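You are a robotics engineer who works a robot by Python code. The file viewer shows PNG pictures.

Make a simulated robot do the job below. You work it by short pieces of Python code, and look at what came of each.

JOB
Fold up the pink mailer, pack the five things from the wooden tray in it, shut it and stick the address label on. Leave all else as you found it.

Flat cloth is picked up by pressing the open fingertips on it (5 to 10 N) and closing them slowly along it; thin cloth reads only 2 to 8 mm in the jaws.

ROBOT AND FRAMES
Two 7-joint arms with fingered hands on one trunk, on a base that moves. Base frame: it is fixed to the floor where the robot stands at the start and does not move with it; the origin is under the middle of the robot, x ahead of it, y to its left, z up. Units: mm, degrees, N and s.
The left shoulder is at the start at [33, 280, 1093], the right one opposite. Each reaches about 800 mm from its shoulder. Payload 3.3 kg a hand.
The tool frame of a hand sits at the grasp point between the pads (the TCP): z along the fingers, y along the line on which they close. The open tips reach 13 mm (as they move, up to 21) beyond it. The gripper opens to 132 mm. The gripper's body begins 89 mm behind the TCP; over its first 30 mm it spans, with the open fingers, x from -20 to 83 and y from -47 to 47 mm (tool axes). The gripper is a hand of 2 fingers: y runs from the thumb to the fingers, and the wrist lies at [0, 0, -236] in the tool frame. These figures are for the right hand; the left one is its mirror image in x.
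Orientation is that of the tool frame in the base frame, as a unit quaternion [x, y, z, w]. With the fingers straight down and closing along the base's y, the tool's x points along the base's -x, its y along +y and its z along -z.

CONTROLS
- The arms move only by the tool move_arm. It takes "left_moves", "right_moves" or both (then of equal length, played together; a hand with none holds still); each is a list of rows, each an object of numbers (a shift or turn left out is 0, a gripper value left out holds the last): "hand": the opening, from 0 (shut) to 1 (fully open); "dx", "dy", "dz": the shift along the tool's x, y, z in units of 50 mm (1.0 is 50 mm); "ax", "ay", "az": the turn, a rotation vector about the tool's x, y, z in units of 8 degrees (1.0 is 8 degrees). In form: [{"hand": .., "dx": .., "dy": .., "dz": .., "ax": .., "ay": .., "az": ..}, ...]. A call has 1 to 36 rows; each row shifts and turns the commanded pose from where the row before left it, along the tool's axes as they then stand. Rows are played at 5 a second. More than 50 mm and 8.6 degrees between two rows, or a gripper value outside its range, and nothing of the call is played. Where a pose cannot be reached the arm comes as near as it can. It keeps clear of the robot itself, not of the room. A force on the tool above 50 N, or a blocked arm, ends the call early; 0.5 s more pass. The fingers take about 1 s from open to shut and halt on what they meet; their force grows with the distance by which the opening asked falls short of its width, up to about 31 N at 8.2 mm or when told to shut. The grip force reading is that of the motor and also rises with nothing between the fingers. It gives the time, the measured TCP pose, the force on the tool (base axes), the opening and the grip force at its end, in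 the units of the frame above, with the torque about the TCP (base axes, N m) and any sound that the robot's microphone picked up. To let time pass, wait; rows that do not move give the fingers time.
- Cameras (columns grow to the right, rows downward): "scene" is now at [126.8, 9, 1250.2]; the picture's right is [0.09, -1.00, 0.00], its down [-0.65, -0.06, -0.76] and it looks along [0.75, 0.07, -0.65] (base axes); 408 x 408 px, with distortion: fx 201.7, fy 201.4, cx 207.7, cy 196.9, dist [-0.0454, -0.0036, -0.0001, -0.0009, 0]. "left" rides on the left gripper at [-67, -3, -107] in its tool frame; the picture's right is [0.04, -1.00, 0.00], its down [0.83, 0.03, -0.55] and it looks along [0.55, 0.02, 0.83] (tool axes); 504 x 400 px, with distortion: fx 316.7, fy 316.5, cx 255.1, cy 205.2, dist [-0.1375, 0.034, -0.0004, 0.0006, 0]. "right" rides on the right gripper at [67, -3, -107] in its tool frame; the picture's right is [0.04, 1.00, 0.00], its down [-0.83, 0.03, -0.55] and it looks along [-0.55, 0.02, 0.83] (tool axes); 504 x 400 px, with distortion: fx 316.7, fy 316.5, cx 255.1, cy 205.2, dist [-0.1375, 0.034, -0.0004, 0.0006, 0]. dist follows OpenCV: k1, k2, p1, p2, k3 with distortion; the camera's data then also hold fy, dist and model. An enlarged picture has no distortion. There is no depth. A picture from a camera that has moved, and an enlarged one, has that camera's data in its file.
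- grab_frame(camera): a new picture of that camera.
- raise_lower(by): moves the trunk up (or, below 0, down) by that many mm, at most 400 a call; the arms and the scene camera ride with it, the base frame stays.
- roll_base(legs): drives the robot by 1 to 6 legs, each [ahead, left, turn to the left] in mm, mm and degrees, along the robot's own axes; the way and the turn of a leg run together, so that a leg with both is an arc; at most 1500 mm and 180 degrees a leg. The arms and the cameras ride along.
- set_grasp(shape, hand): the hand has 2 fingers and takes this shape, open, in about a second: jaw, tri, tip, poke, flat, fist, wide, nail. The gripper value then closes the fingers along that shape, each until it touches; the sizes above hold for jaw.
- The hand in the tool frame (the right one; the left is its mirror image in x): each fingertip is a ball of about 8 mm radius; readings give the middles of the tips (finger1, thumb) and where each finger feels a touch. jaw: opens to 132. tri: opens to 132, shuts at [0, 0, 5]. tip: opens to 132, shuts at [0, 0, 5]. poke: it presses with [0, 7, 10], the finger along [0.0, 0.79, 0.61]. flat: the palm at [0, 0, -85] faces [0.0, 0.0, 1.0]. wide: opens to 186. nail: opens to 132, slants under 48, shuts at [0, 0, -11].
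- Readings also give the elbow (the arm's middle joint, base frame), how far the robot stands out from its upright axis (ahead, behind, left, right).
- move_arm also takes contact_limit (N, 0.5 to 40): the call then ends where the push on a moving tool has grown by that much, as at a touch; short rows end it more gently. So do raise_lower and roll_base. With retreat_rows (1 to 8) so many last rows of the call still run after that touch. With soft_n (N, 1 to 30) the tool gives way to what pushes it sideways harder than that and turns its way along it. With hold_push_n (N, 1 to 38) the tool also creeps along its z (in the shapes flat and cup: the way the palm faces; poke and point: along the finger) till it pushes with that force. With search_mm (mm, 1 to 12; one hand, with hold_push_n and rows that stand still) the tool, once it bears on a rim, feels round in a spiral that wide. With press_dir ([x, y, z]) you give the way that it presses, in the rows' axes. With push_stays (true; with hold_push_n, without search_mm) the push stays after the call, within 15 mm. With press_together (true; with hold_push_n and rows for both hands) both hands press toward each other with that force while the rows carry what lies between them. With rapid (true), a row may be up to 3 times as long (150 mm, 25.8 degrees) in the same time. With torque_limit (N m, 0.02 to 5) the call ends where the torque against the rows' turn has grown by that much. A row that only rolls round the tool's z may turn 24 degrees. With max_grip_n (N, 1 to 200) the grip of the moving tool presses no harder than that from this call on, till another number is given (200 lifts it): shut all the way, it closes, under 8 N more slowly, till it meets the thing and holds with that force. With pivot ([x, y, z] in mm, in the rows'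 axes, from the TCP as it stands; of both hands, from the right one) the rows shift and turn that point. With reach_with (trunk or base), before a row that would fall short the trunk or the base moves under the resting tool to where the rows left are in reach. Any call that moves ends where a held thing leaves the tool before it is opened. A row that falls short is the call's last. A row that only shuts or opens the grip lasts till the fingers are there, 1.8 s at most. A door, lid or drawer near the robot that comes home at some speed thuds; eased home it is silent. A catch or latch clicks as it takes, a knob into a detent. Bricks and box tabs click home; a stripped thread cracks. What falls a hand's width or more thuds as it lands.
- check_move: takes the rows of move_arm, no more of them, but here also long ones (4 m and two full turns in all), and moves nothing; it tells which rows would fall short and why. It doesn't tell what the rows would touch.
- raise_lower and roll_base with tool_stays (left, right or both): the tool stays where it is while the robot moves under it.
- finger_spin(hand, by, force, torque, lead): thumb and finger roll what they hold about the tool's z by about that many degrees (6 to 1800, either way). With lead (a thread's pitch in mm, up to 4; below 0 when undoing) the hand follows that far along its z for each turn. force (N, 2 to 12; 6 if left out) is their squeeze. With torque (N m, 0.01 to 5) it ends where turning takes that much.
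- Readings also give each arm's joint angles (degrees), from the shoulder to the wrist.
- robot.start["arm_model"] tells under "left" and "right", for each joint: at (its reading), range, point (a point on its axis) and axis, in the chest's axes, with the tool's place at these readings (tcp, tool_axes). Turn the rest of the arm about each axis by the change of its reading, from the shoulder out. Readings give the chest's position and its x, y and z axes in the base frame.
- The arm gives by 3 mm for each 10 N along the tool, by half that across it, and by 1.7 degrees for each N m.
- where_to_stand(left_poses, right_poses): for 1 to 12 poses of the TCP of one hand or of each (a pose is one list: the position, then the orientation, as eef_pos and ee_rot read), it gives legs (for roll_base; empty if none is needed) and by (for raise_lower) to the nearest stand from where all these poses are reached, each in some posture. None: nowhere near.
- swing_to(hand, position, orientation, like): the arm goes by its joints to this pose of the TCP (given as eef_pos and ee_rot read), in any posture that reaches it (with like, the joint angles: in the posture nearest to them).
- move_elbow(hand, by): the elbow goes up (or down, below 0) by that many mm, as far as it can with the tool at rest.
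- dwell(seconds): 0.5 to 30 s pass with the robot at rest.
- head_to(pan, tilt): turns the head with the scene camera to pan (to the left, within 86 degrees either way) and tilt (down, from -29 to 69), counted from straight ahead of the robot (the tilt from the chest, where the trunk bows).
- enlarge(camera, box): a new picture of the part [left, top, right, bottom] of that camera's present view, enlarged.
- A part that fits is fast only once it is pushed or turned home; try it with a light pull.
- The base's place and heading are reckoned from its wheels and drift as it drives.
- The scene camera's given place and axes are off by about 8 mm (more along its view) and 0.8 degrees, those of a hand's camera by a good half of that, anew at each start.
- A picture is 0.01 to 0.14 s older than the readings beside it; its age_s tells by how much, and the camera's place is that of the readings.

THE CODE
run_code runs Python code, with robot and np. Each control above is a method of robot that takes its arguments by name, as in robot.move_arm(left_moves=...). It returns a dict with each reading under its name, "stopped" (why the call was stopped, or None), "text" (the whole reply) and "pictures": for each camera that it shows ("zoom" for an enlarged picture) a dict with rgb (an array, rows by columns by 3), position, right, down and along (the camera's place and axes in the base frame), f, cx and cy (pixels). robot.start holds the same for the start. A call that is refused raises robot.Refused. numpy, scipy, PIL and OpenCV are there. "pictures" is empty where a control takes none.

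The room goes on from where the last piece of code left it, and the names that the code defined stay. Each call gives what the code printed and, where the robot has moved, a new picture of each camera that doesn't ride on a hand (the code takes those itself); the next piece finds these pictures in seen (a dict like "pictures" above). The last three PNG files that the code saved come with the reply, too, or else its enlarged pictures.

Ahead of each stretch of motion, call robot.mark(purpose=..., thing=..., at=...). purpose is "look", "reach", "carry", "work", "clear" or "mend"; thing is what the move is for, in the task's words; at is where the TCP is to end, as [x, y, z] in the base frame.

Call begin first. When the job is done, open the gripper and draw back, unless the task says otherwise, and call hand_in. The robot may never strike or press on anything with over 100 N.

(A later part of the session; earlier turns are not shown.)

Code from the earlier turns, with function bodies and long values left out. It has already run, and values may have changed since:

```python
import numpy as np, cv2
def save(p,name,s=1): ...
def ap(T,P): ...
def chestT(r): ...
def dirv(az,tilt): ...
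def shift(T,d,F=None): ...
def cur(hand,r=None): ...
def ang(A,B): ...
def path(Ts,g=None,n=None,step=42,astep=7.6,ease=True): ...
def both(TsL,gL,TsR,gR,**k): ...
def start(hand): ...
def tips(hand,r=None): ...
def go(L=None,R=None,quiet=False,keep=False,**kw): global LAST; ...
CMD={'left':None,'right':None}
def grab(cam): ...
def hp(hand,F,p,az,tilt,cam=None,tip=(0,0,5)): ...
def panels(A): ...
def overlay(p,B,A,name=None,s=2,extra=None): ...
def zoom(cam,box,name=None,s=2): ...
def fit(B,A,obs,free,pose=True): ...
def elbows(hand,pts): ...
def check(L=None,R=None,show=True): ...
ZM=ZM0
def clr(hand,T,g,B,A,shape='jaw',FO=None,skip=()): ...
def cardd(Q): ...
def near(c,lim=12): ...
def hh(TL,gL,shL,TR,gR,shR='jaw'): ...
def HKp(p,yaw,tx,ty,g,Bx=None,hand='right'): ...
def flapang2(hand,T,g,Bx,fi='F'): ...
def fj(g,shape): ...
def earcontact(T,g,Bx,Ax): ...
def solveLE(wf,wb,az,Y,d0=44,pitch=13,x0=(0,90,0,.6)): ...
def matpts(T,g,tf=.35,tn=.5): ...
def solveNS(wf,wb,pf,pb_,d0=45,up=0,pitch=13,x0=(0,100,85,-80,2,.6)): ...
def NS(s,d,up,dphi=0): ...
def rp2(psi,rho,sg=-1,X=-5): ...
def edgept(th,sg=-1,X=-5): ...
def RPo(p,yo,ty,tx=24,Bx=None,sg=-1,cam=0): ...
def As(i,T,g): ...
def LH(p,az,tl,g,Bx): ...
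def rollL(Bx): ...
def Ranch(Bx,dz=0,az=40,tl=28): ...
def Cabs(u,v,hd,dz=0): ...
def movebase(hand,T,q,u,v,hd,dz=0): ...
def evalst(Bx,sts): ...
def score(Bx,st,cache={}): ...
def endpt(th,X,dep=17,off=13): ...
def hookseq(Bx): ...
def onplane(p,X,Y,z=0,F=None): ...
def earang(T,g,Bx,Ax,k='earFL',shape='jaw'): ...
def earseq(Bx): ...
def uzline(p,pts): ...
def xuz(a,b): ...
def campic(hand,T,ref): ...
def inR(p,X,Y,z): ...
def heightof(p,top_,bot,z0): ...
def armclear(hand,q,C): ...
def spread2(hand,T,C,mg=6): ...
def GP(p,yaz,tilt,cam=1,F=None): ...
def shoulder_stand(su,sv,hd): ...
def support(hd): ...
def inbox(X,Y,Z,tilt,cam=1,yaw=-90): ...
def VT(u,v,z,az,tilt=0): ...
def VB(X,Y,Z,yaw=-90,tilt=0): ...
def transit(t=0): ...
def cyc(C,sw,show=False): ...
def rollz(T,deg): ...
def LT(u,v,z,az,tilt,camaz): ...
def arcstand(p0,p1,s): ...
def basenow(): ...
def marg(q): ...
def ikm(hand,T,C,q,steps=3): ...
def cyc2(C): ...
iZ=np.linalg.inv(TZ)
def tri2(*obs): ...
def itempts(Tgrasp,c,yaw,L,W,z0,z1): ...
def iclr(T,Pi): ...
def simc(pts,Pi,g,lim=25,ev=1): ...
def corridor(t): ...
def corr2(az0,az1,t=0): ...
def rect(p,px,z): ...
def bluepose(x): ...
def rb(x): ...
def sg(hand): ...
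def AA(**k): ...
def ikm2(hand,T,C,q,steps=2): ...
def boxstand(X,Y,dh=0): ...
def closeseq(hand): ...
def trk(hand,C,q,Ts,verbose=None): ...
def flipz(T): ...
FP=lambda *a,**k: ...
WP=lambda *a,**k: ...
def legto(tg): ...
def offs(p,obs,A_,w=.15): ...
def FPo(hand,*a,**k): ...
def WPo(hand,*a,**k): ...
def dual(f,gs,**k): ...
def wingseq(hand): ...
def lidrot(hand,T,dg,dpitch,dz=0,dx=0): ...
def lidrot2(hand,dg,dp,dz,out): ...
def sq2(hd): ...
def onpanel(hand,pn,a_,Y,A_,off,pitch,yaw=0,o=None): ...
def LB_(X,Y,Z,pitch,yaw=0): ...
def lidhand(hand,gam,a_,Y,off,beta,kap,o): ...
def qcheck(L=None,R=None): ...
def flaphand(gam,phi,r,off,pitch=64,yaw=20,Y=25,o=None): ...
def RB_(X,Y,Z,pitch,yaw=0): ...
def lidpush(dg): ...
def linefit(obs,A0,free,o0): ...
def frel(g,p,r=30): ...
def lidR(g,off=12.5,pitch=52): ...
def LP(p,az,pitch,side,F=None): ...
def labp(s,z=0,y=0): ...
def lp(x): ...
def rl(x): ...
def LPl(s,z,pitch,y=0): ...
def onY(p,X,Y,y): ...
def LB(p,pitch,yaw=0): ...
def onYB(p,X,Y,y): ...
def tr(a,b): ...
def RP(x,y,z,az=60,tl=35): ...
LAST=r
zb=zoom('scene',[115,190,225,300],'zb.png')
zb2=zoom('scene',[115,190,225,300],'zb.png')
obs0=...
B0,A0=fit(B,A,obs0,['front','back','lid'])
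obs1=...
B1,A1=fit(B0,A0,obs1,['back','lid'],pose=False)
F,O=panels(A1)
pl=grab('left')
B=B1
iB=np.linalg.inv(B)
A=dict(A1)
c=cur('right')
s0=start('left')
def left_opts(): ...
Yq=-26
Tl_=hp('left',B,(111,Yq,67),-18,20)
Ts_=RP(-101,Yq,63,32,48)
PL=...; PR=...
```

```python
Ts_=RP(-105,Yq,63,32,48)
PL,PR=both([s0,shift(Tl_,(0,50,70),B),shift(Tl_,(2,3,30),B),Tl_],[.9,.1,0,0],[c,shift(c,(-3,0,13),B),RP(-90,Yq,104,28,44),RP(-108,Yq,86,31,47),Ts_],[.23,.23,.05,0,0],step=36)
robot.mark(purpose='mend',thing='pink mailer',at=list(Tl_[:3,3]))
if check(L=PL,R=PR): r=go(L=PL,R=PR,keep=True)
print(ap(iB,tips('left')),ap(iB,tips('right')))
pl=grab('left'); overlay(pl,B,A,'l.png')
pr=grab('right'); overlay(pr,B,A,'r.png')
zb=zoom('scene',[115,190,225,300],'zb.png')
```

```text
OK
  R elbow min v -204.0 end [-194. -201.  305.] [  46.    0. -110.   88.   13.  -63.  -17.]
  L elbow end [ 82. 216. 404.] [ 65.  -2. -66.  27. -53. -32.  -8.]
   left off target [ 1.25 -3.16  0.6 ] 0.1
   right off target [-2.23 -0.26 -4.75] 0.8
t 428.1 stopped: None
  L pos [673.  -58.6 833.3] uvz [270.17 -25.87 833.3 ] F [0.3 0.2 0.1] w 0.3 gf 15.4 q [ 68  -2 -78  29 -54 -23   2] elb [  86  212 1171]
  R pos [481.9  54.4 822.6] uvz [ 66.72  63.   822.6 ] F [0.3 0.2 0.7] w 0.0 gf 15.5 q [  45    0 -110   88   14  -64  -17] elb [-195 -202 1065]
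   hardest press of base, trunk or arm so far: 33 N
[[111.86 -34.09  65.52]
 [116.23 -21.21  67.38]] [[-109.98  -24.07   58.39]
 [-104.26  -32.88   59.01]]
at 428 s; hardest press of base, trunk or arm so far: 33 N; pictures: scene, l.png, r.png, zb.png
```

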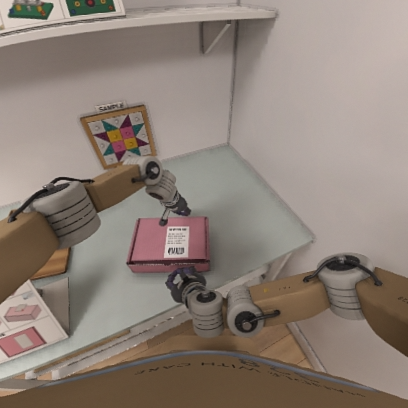

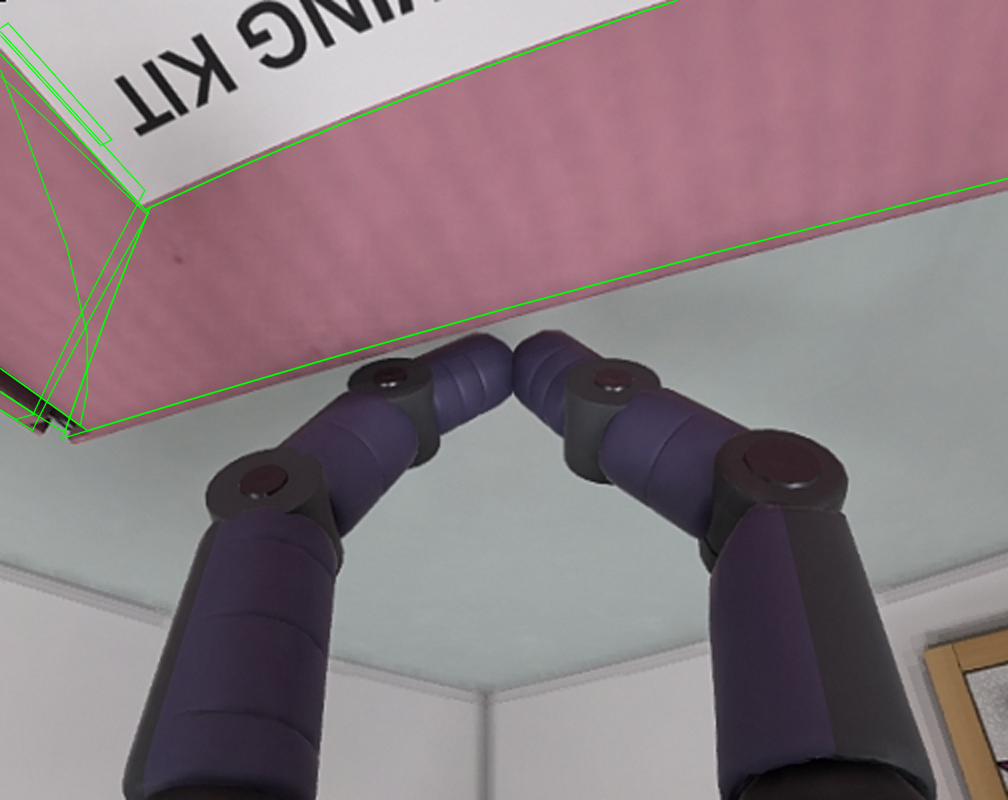

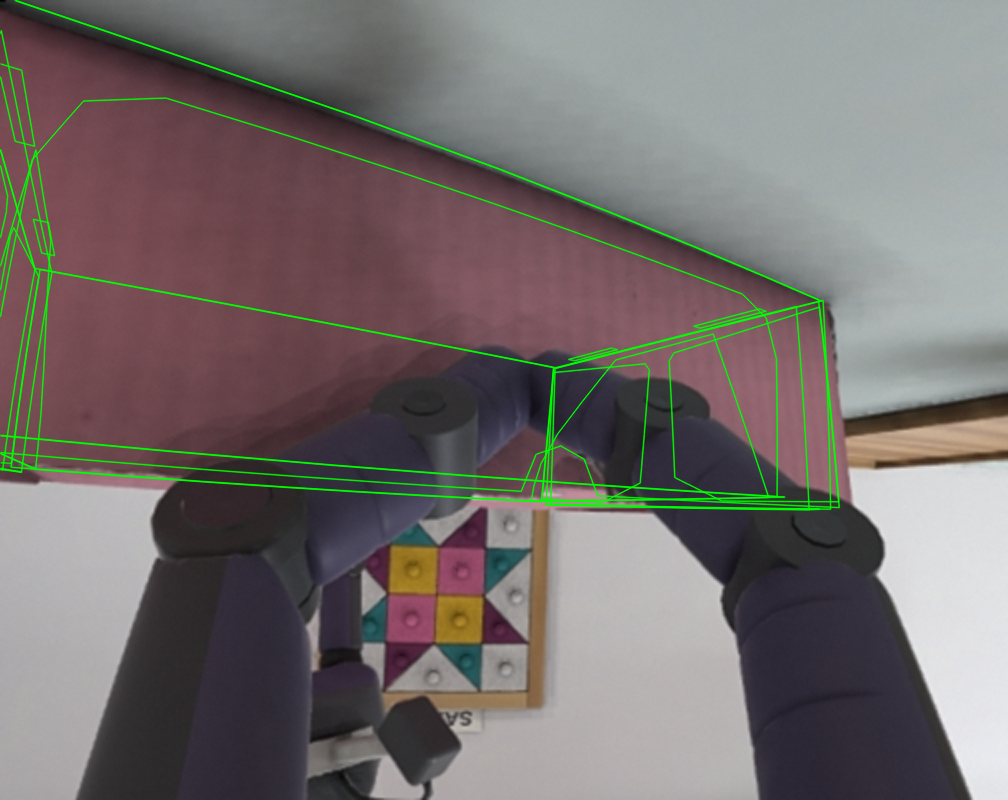

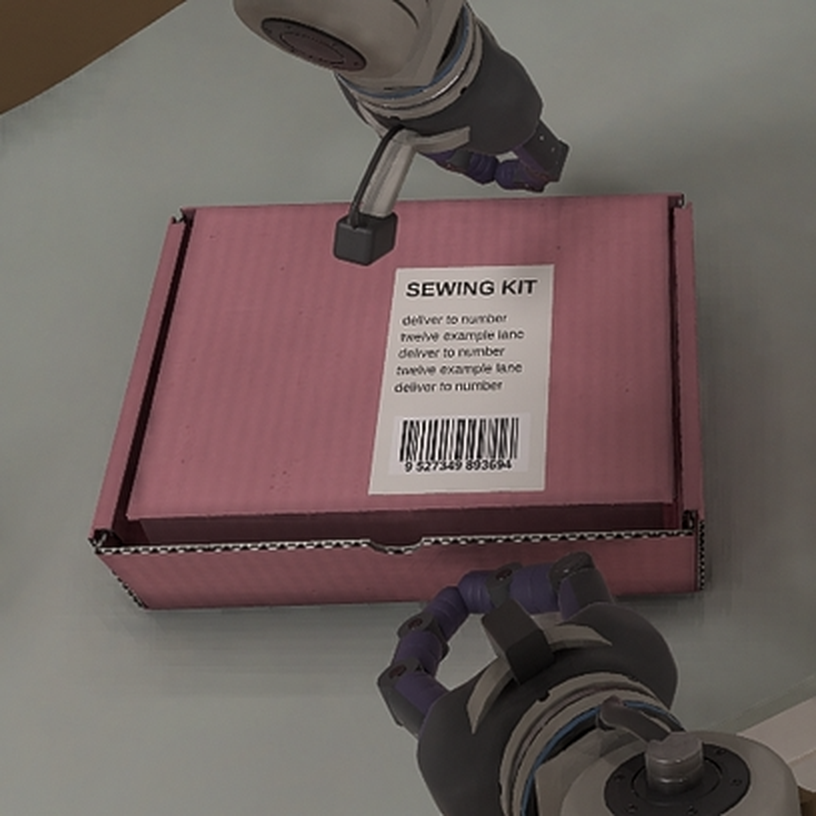

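```python
El=shift(Tl_,(-19,0,0),B); Er=shift(Ts_,(12,0,2),B)
PL=path([Tl_,El],[0,0],n=7); PR=path([Ts_,Er],[0,0],n=7)
robot.mark(purpose='mend',thing='pink mailer',at=list(El[:3,3]))
if check(L=PL,R=PR): r=go(L=PL,R=PR,keep=True,contact_limit=9)
print(ap(iB,tips('left')),ap(iB,tips('right')))
for hd in ('left','right'): print(hd,B[:3,:3].T@np.array(r[hd+'_contact_force']))
pl=grab('left'); save(pl,'l.png',2)
zb=zoom('scene',[115,190,225,300],'zb.png')
```

```text
OK
  R elbow min v -203.0 end [-193. -203.  305.] [  45.    0. -107.   87.   11.  -62.  -17.]
  L elbow end [ 97. 238. 403.] [ 66.   3. -78.  43. -56. -28.   8.]
   left off target [ 2.03 -2.47  1.5 ] 0.5
   right off target [-4.51  3.03 -6.05] 1.1
t 429.8 stopped: None
  L pos [657.5 -48.1 834.2] uvz [253.5  -17.34 834.2 ] F [ 5.3 -4.8  2.9] w 0.3 gf 19.9 q [ 66   4 -77  44 -57 -29  10] elb [  98  241 1165]
  R pos [489.9  51.5 823.3] uvz [ 75.01  61.1  823.3 ] F [-4.9  3.2 -1.4] w 0.0 gf 14.5 q [  45    0 -108   87   11  -62  -17] elb [-198 -199 1062]
   left_touch: [[-7.0, 22.9, -7.7], -] | hardest press of base, trunk or arm so far: 33 N
[[ 93.36 -30.75  68.67]
 [ 97.16 -21.67  68.85]] [[-101.44  -20.02   59.23]
 [ -98.25  -30.32   60.56]]
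left [ 7.02 -1.38  2.9 ]
right [-5.85  0.21 -1.4 ]
at 430 s; hardest press of base, trunk or arm so far: 33 N; pictures: scene, l.png, zb.png
```

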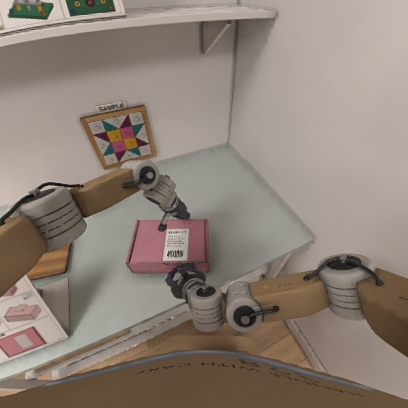

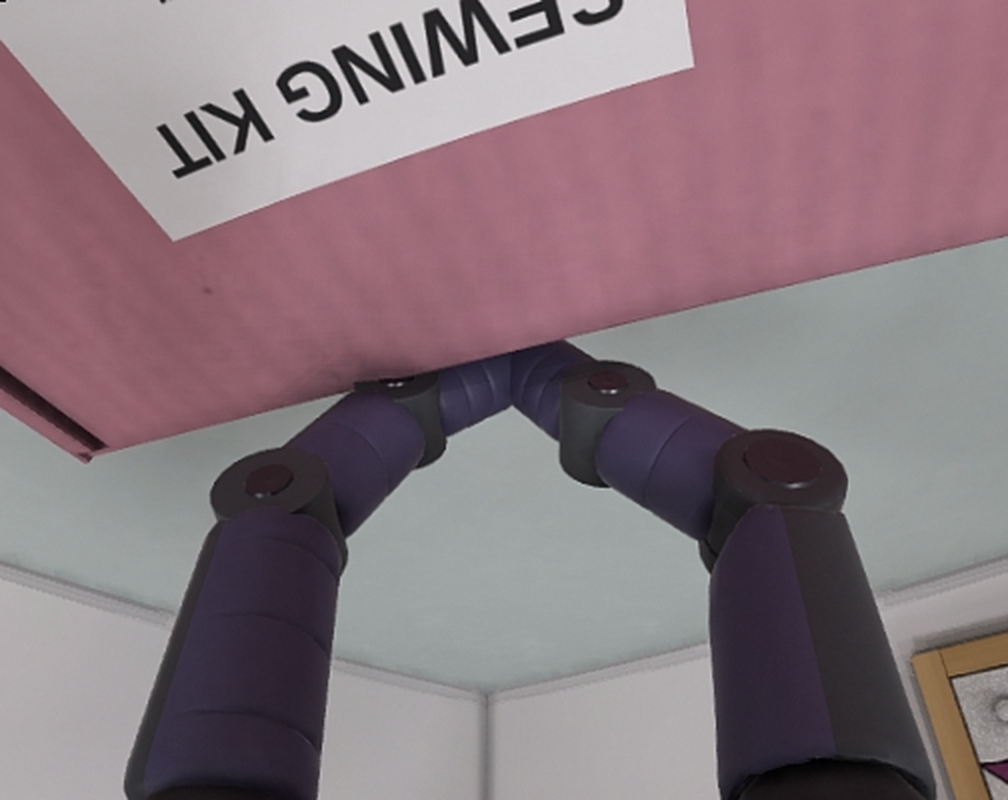

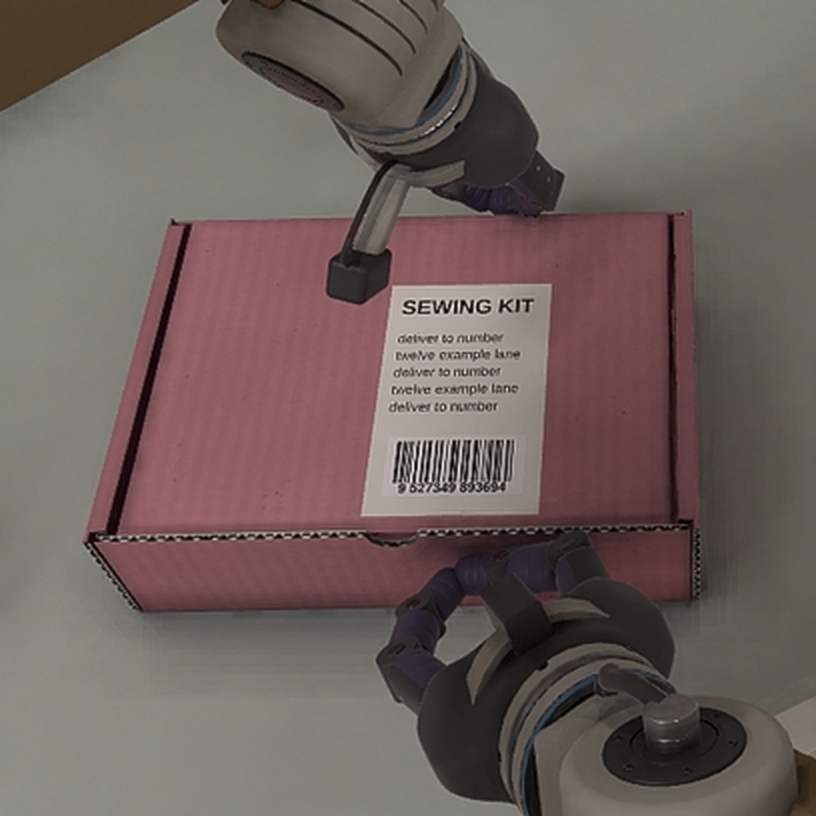

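```python
Lf=hp('left',B,(85,140,215),-18,25); Rf=RP(-105,-140,205,35,45)
PL,PR=both([El,shift(El,(13,0,5),B),shift(El,(15,15,55),B),Lf],[0,0,.2,1],[Er,shift(Er,(-13,0,5),B),shift(Er,(-17,-15,55),B),Rf],[0,0,.2,1],step=34)
print(len(PL)); print([round(min(v[0] for v in clr('left',Tt,g,B,A).values())) for Tt,g in PL]); print([round(min(v[0] for v in clr('right',Tt,g,B,A).values())) for Tt,g in PR])
print([hh(a[0],a[1],'jaw',b[0],b[1])[0] for a,b in zip(PL,PR)])
e,q=elbows('left',PL); print(armclear('left',q,chestT(LAST)))
robot.mark(purpose='clear',thing='pink mailer',at=list(Lf[:3,3]))
if check(L=PL,R=PR): r=go(L=PL,R=PR,keep=True)
zb=zoom('scene',[115,190,225,300],'zb.png')
pr=grab('right'); save(pr,'r.png',2)
ps=grab('scene'); save(ps,'s.png',2)
```

```text
9
[4, 24, 48, 69, 88, 105, 119, 127, 130]
[7, 13, 34, 53, 71, 88, 108, 128, 133]
[118, 132, 141, 153, 168, 190, 214, 231, 241]
(np.float64(149.34532122137244), np.float64(338.87086422640743))
OK
  R elbow min v -248.0 end [-349. -158.  228.] [  4.   4. -41. 130. -13. -85. -70.]
  L elbow end [143. 407. 455.] [ 73.  38. -63.  84. -80. -26.  20.]
   left off target [ 0.03  2.72 -0.83] 0.5
   right off target [-0.49  0.67 -5.34] 0.7
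t 432.9 stopped: None
  L pos [734.9 103.2 979.7] uvz [311.89 142.27 979.7 ] F [-0.8  1.1 -0.1] w 131.2 gf 0.1 q [ 81  41 -77  88 -74 -19  25] elb [ 145  415 1242]
  R pos [425.  -42.5 964.2] uvz [ 22.05 -40.11 964.2 ] F [ 0.  -0.5  0.1] w 131.9 gf 0.0 q [  3   3 -39 130 -15 -85 -71] elb [-356 -151  984]
   hardest press of base, trunk or arm so far: 33 N
at 433 s; hardest press of base, trunk or arm so far: 33 N; pictures: scene, zb.png, r.png, s.png
```

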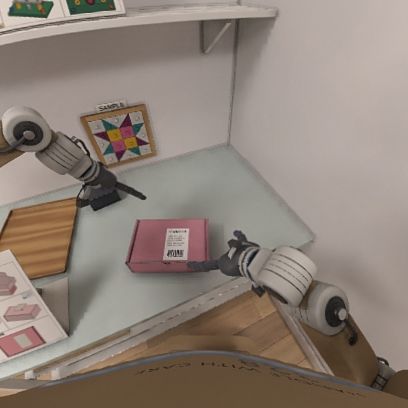

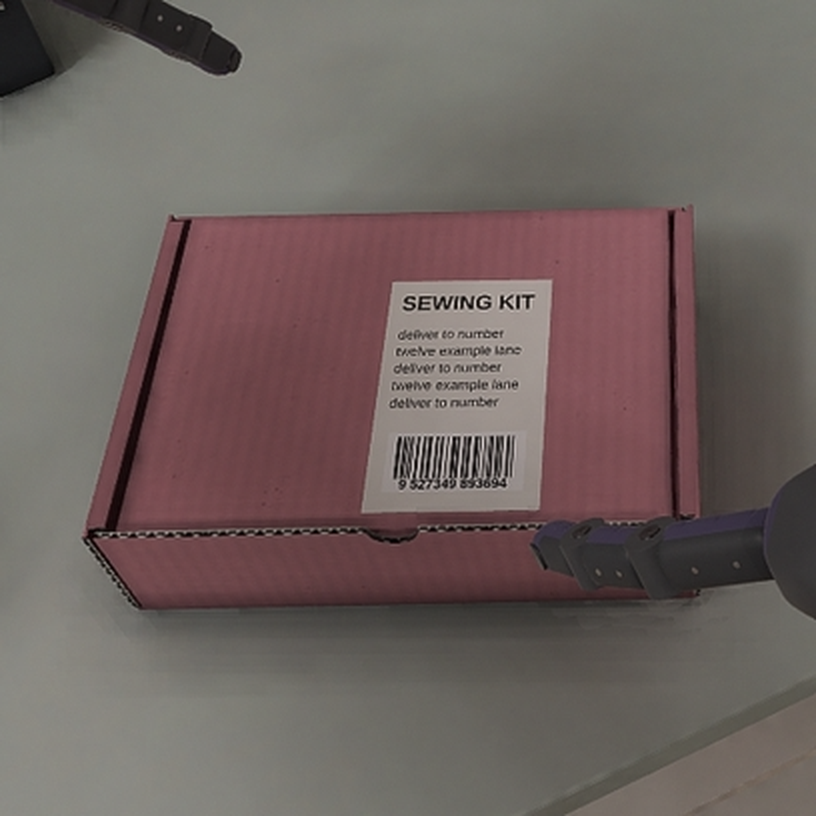

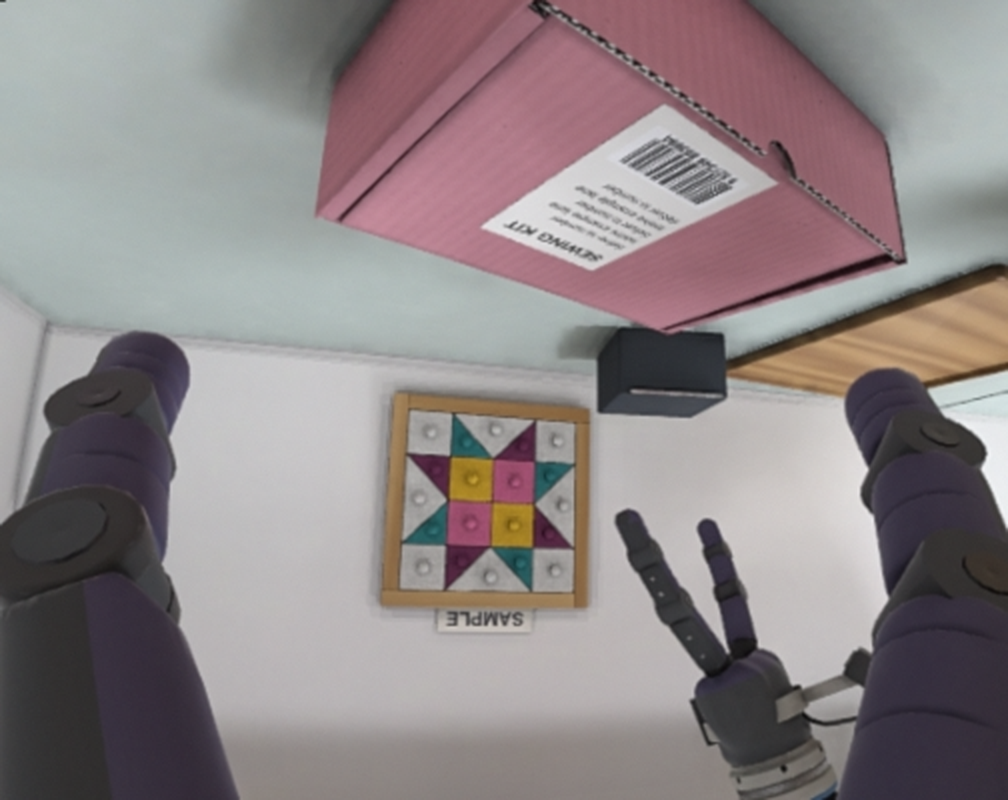

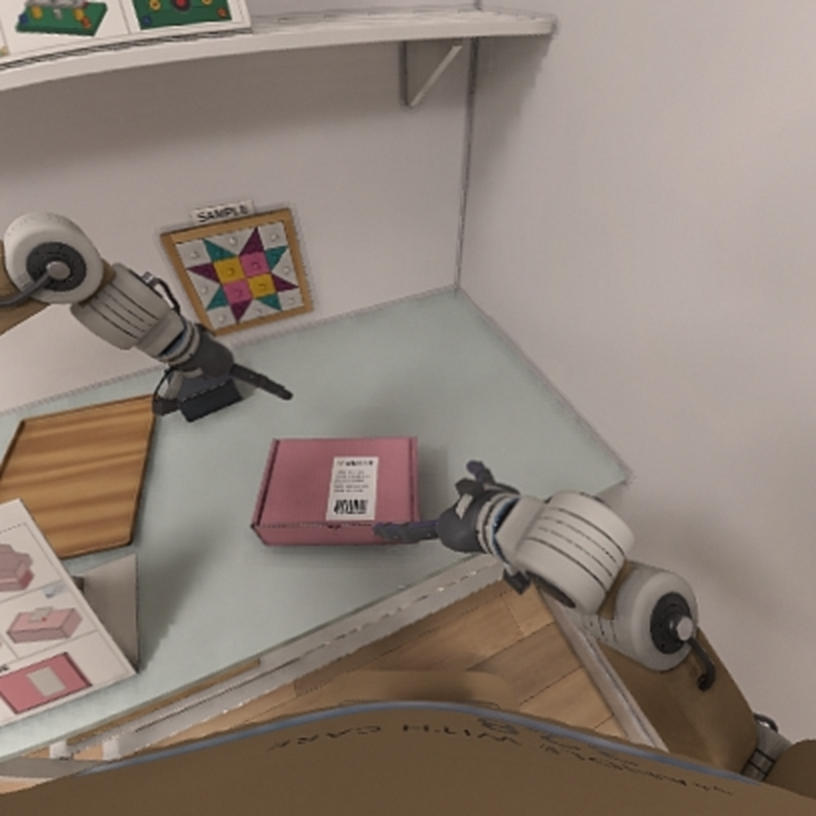

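```python
r=robot.dwell(seconds=3); LAST=r
zc=zoom('scene',[115,190,225,300],'zb.png')
print('mean picture change',np.abs(cv2.GaussianBlur(zc['rgb'],(5,5),0).astype(float)-cv2.GaussianBlur(zb['rgb'],(5,5),0)).mean().round(2))
zoom('right',[140,0,470,190],'zr.png')
zoom('scene',[0,245,115,360],'zc.png')
print(r['text'].split('\n')[-1], r['left_width'], r['right_width'])
```

```text
mean picture change 0.46
hardest press of base, trunk or arm so far: 33 N 131.2 131.9
at 436 s; hardest press of base, trunk or arm so far: 33 N; pictures: scene, zb.png, zr.png, zc.png
```

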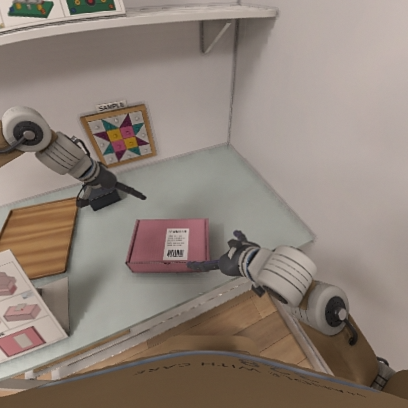

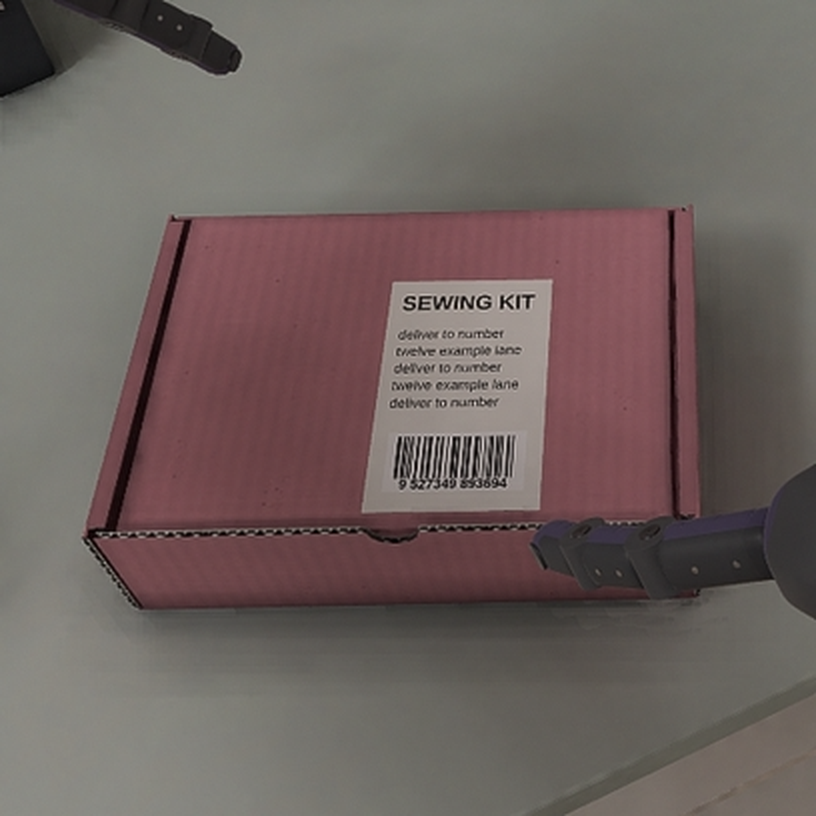

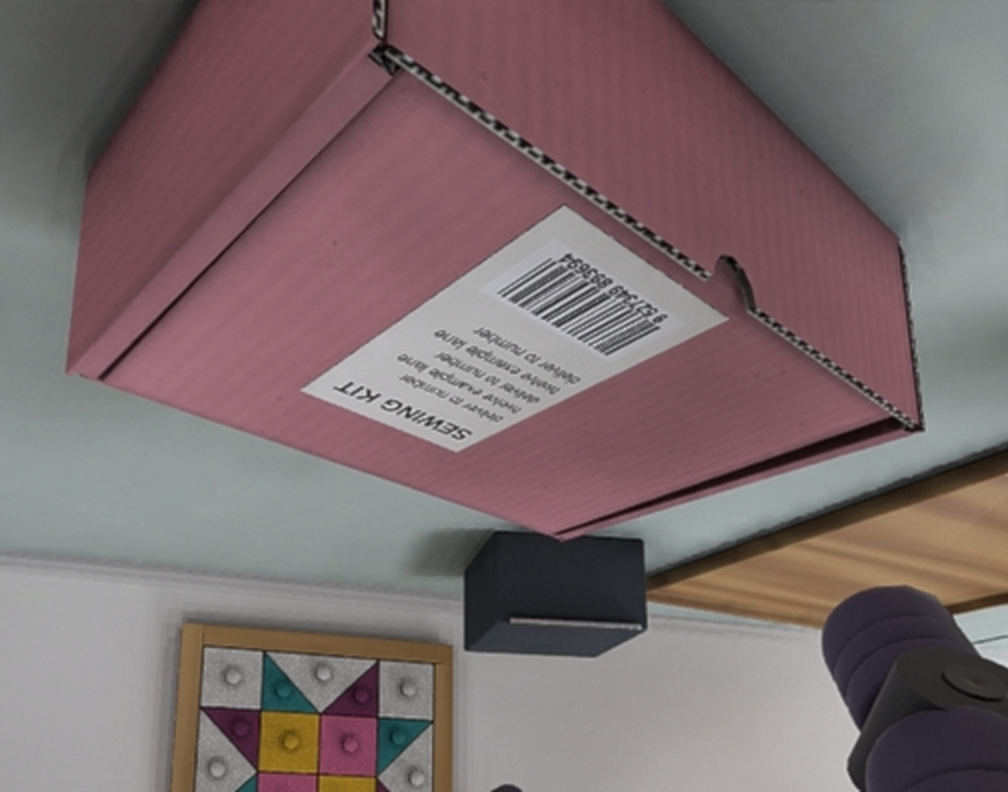

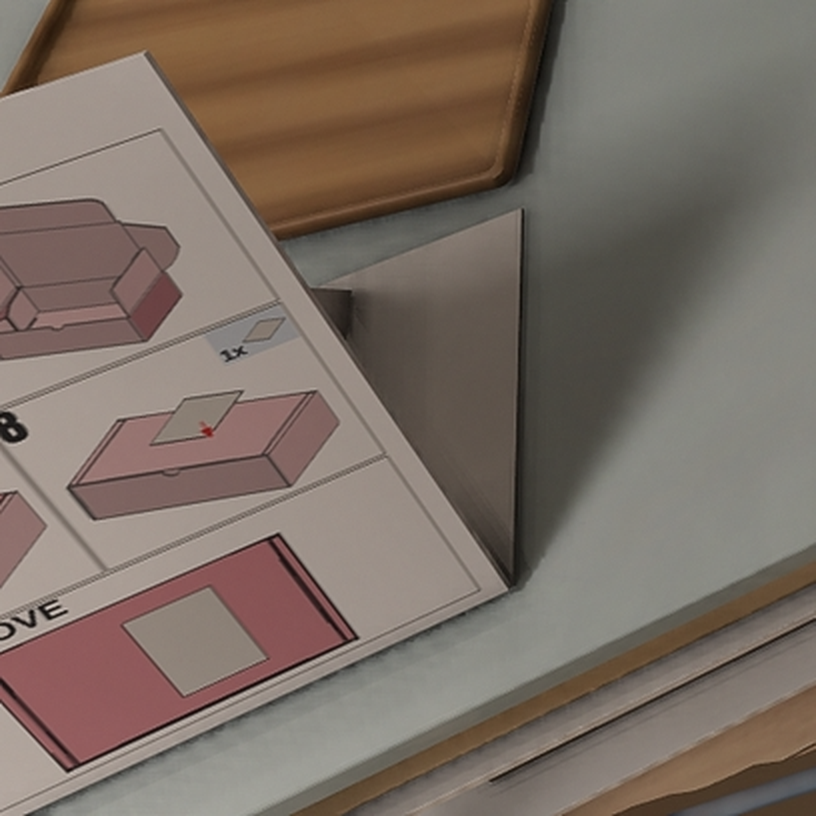

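Request:
hand_in()

```text
Handed in.
```

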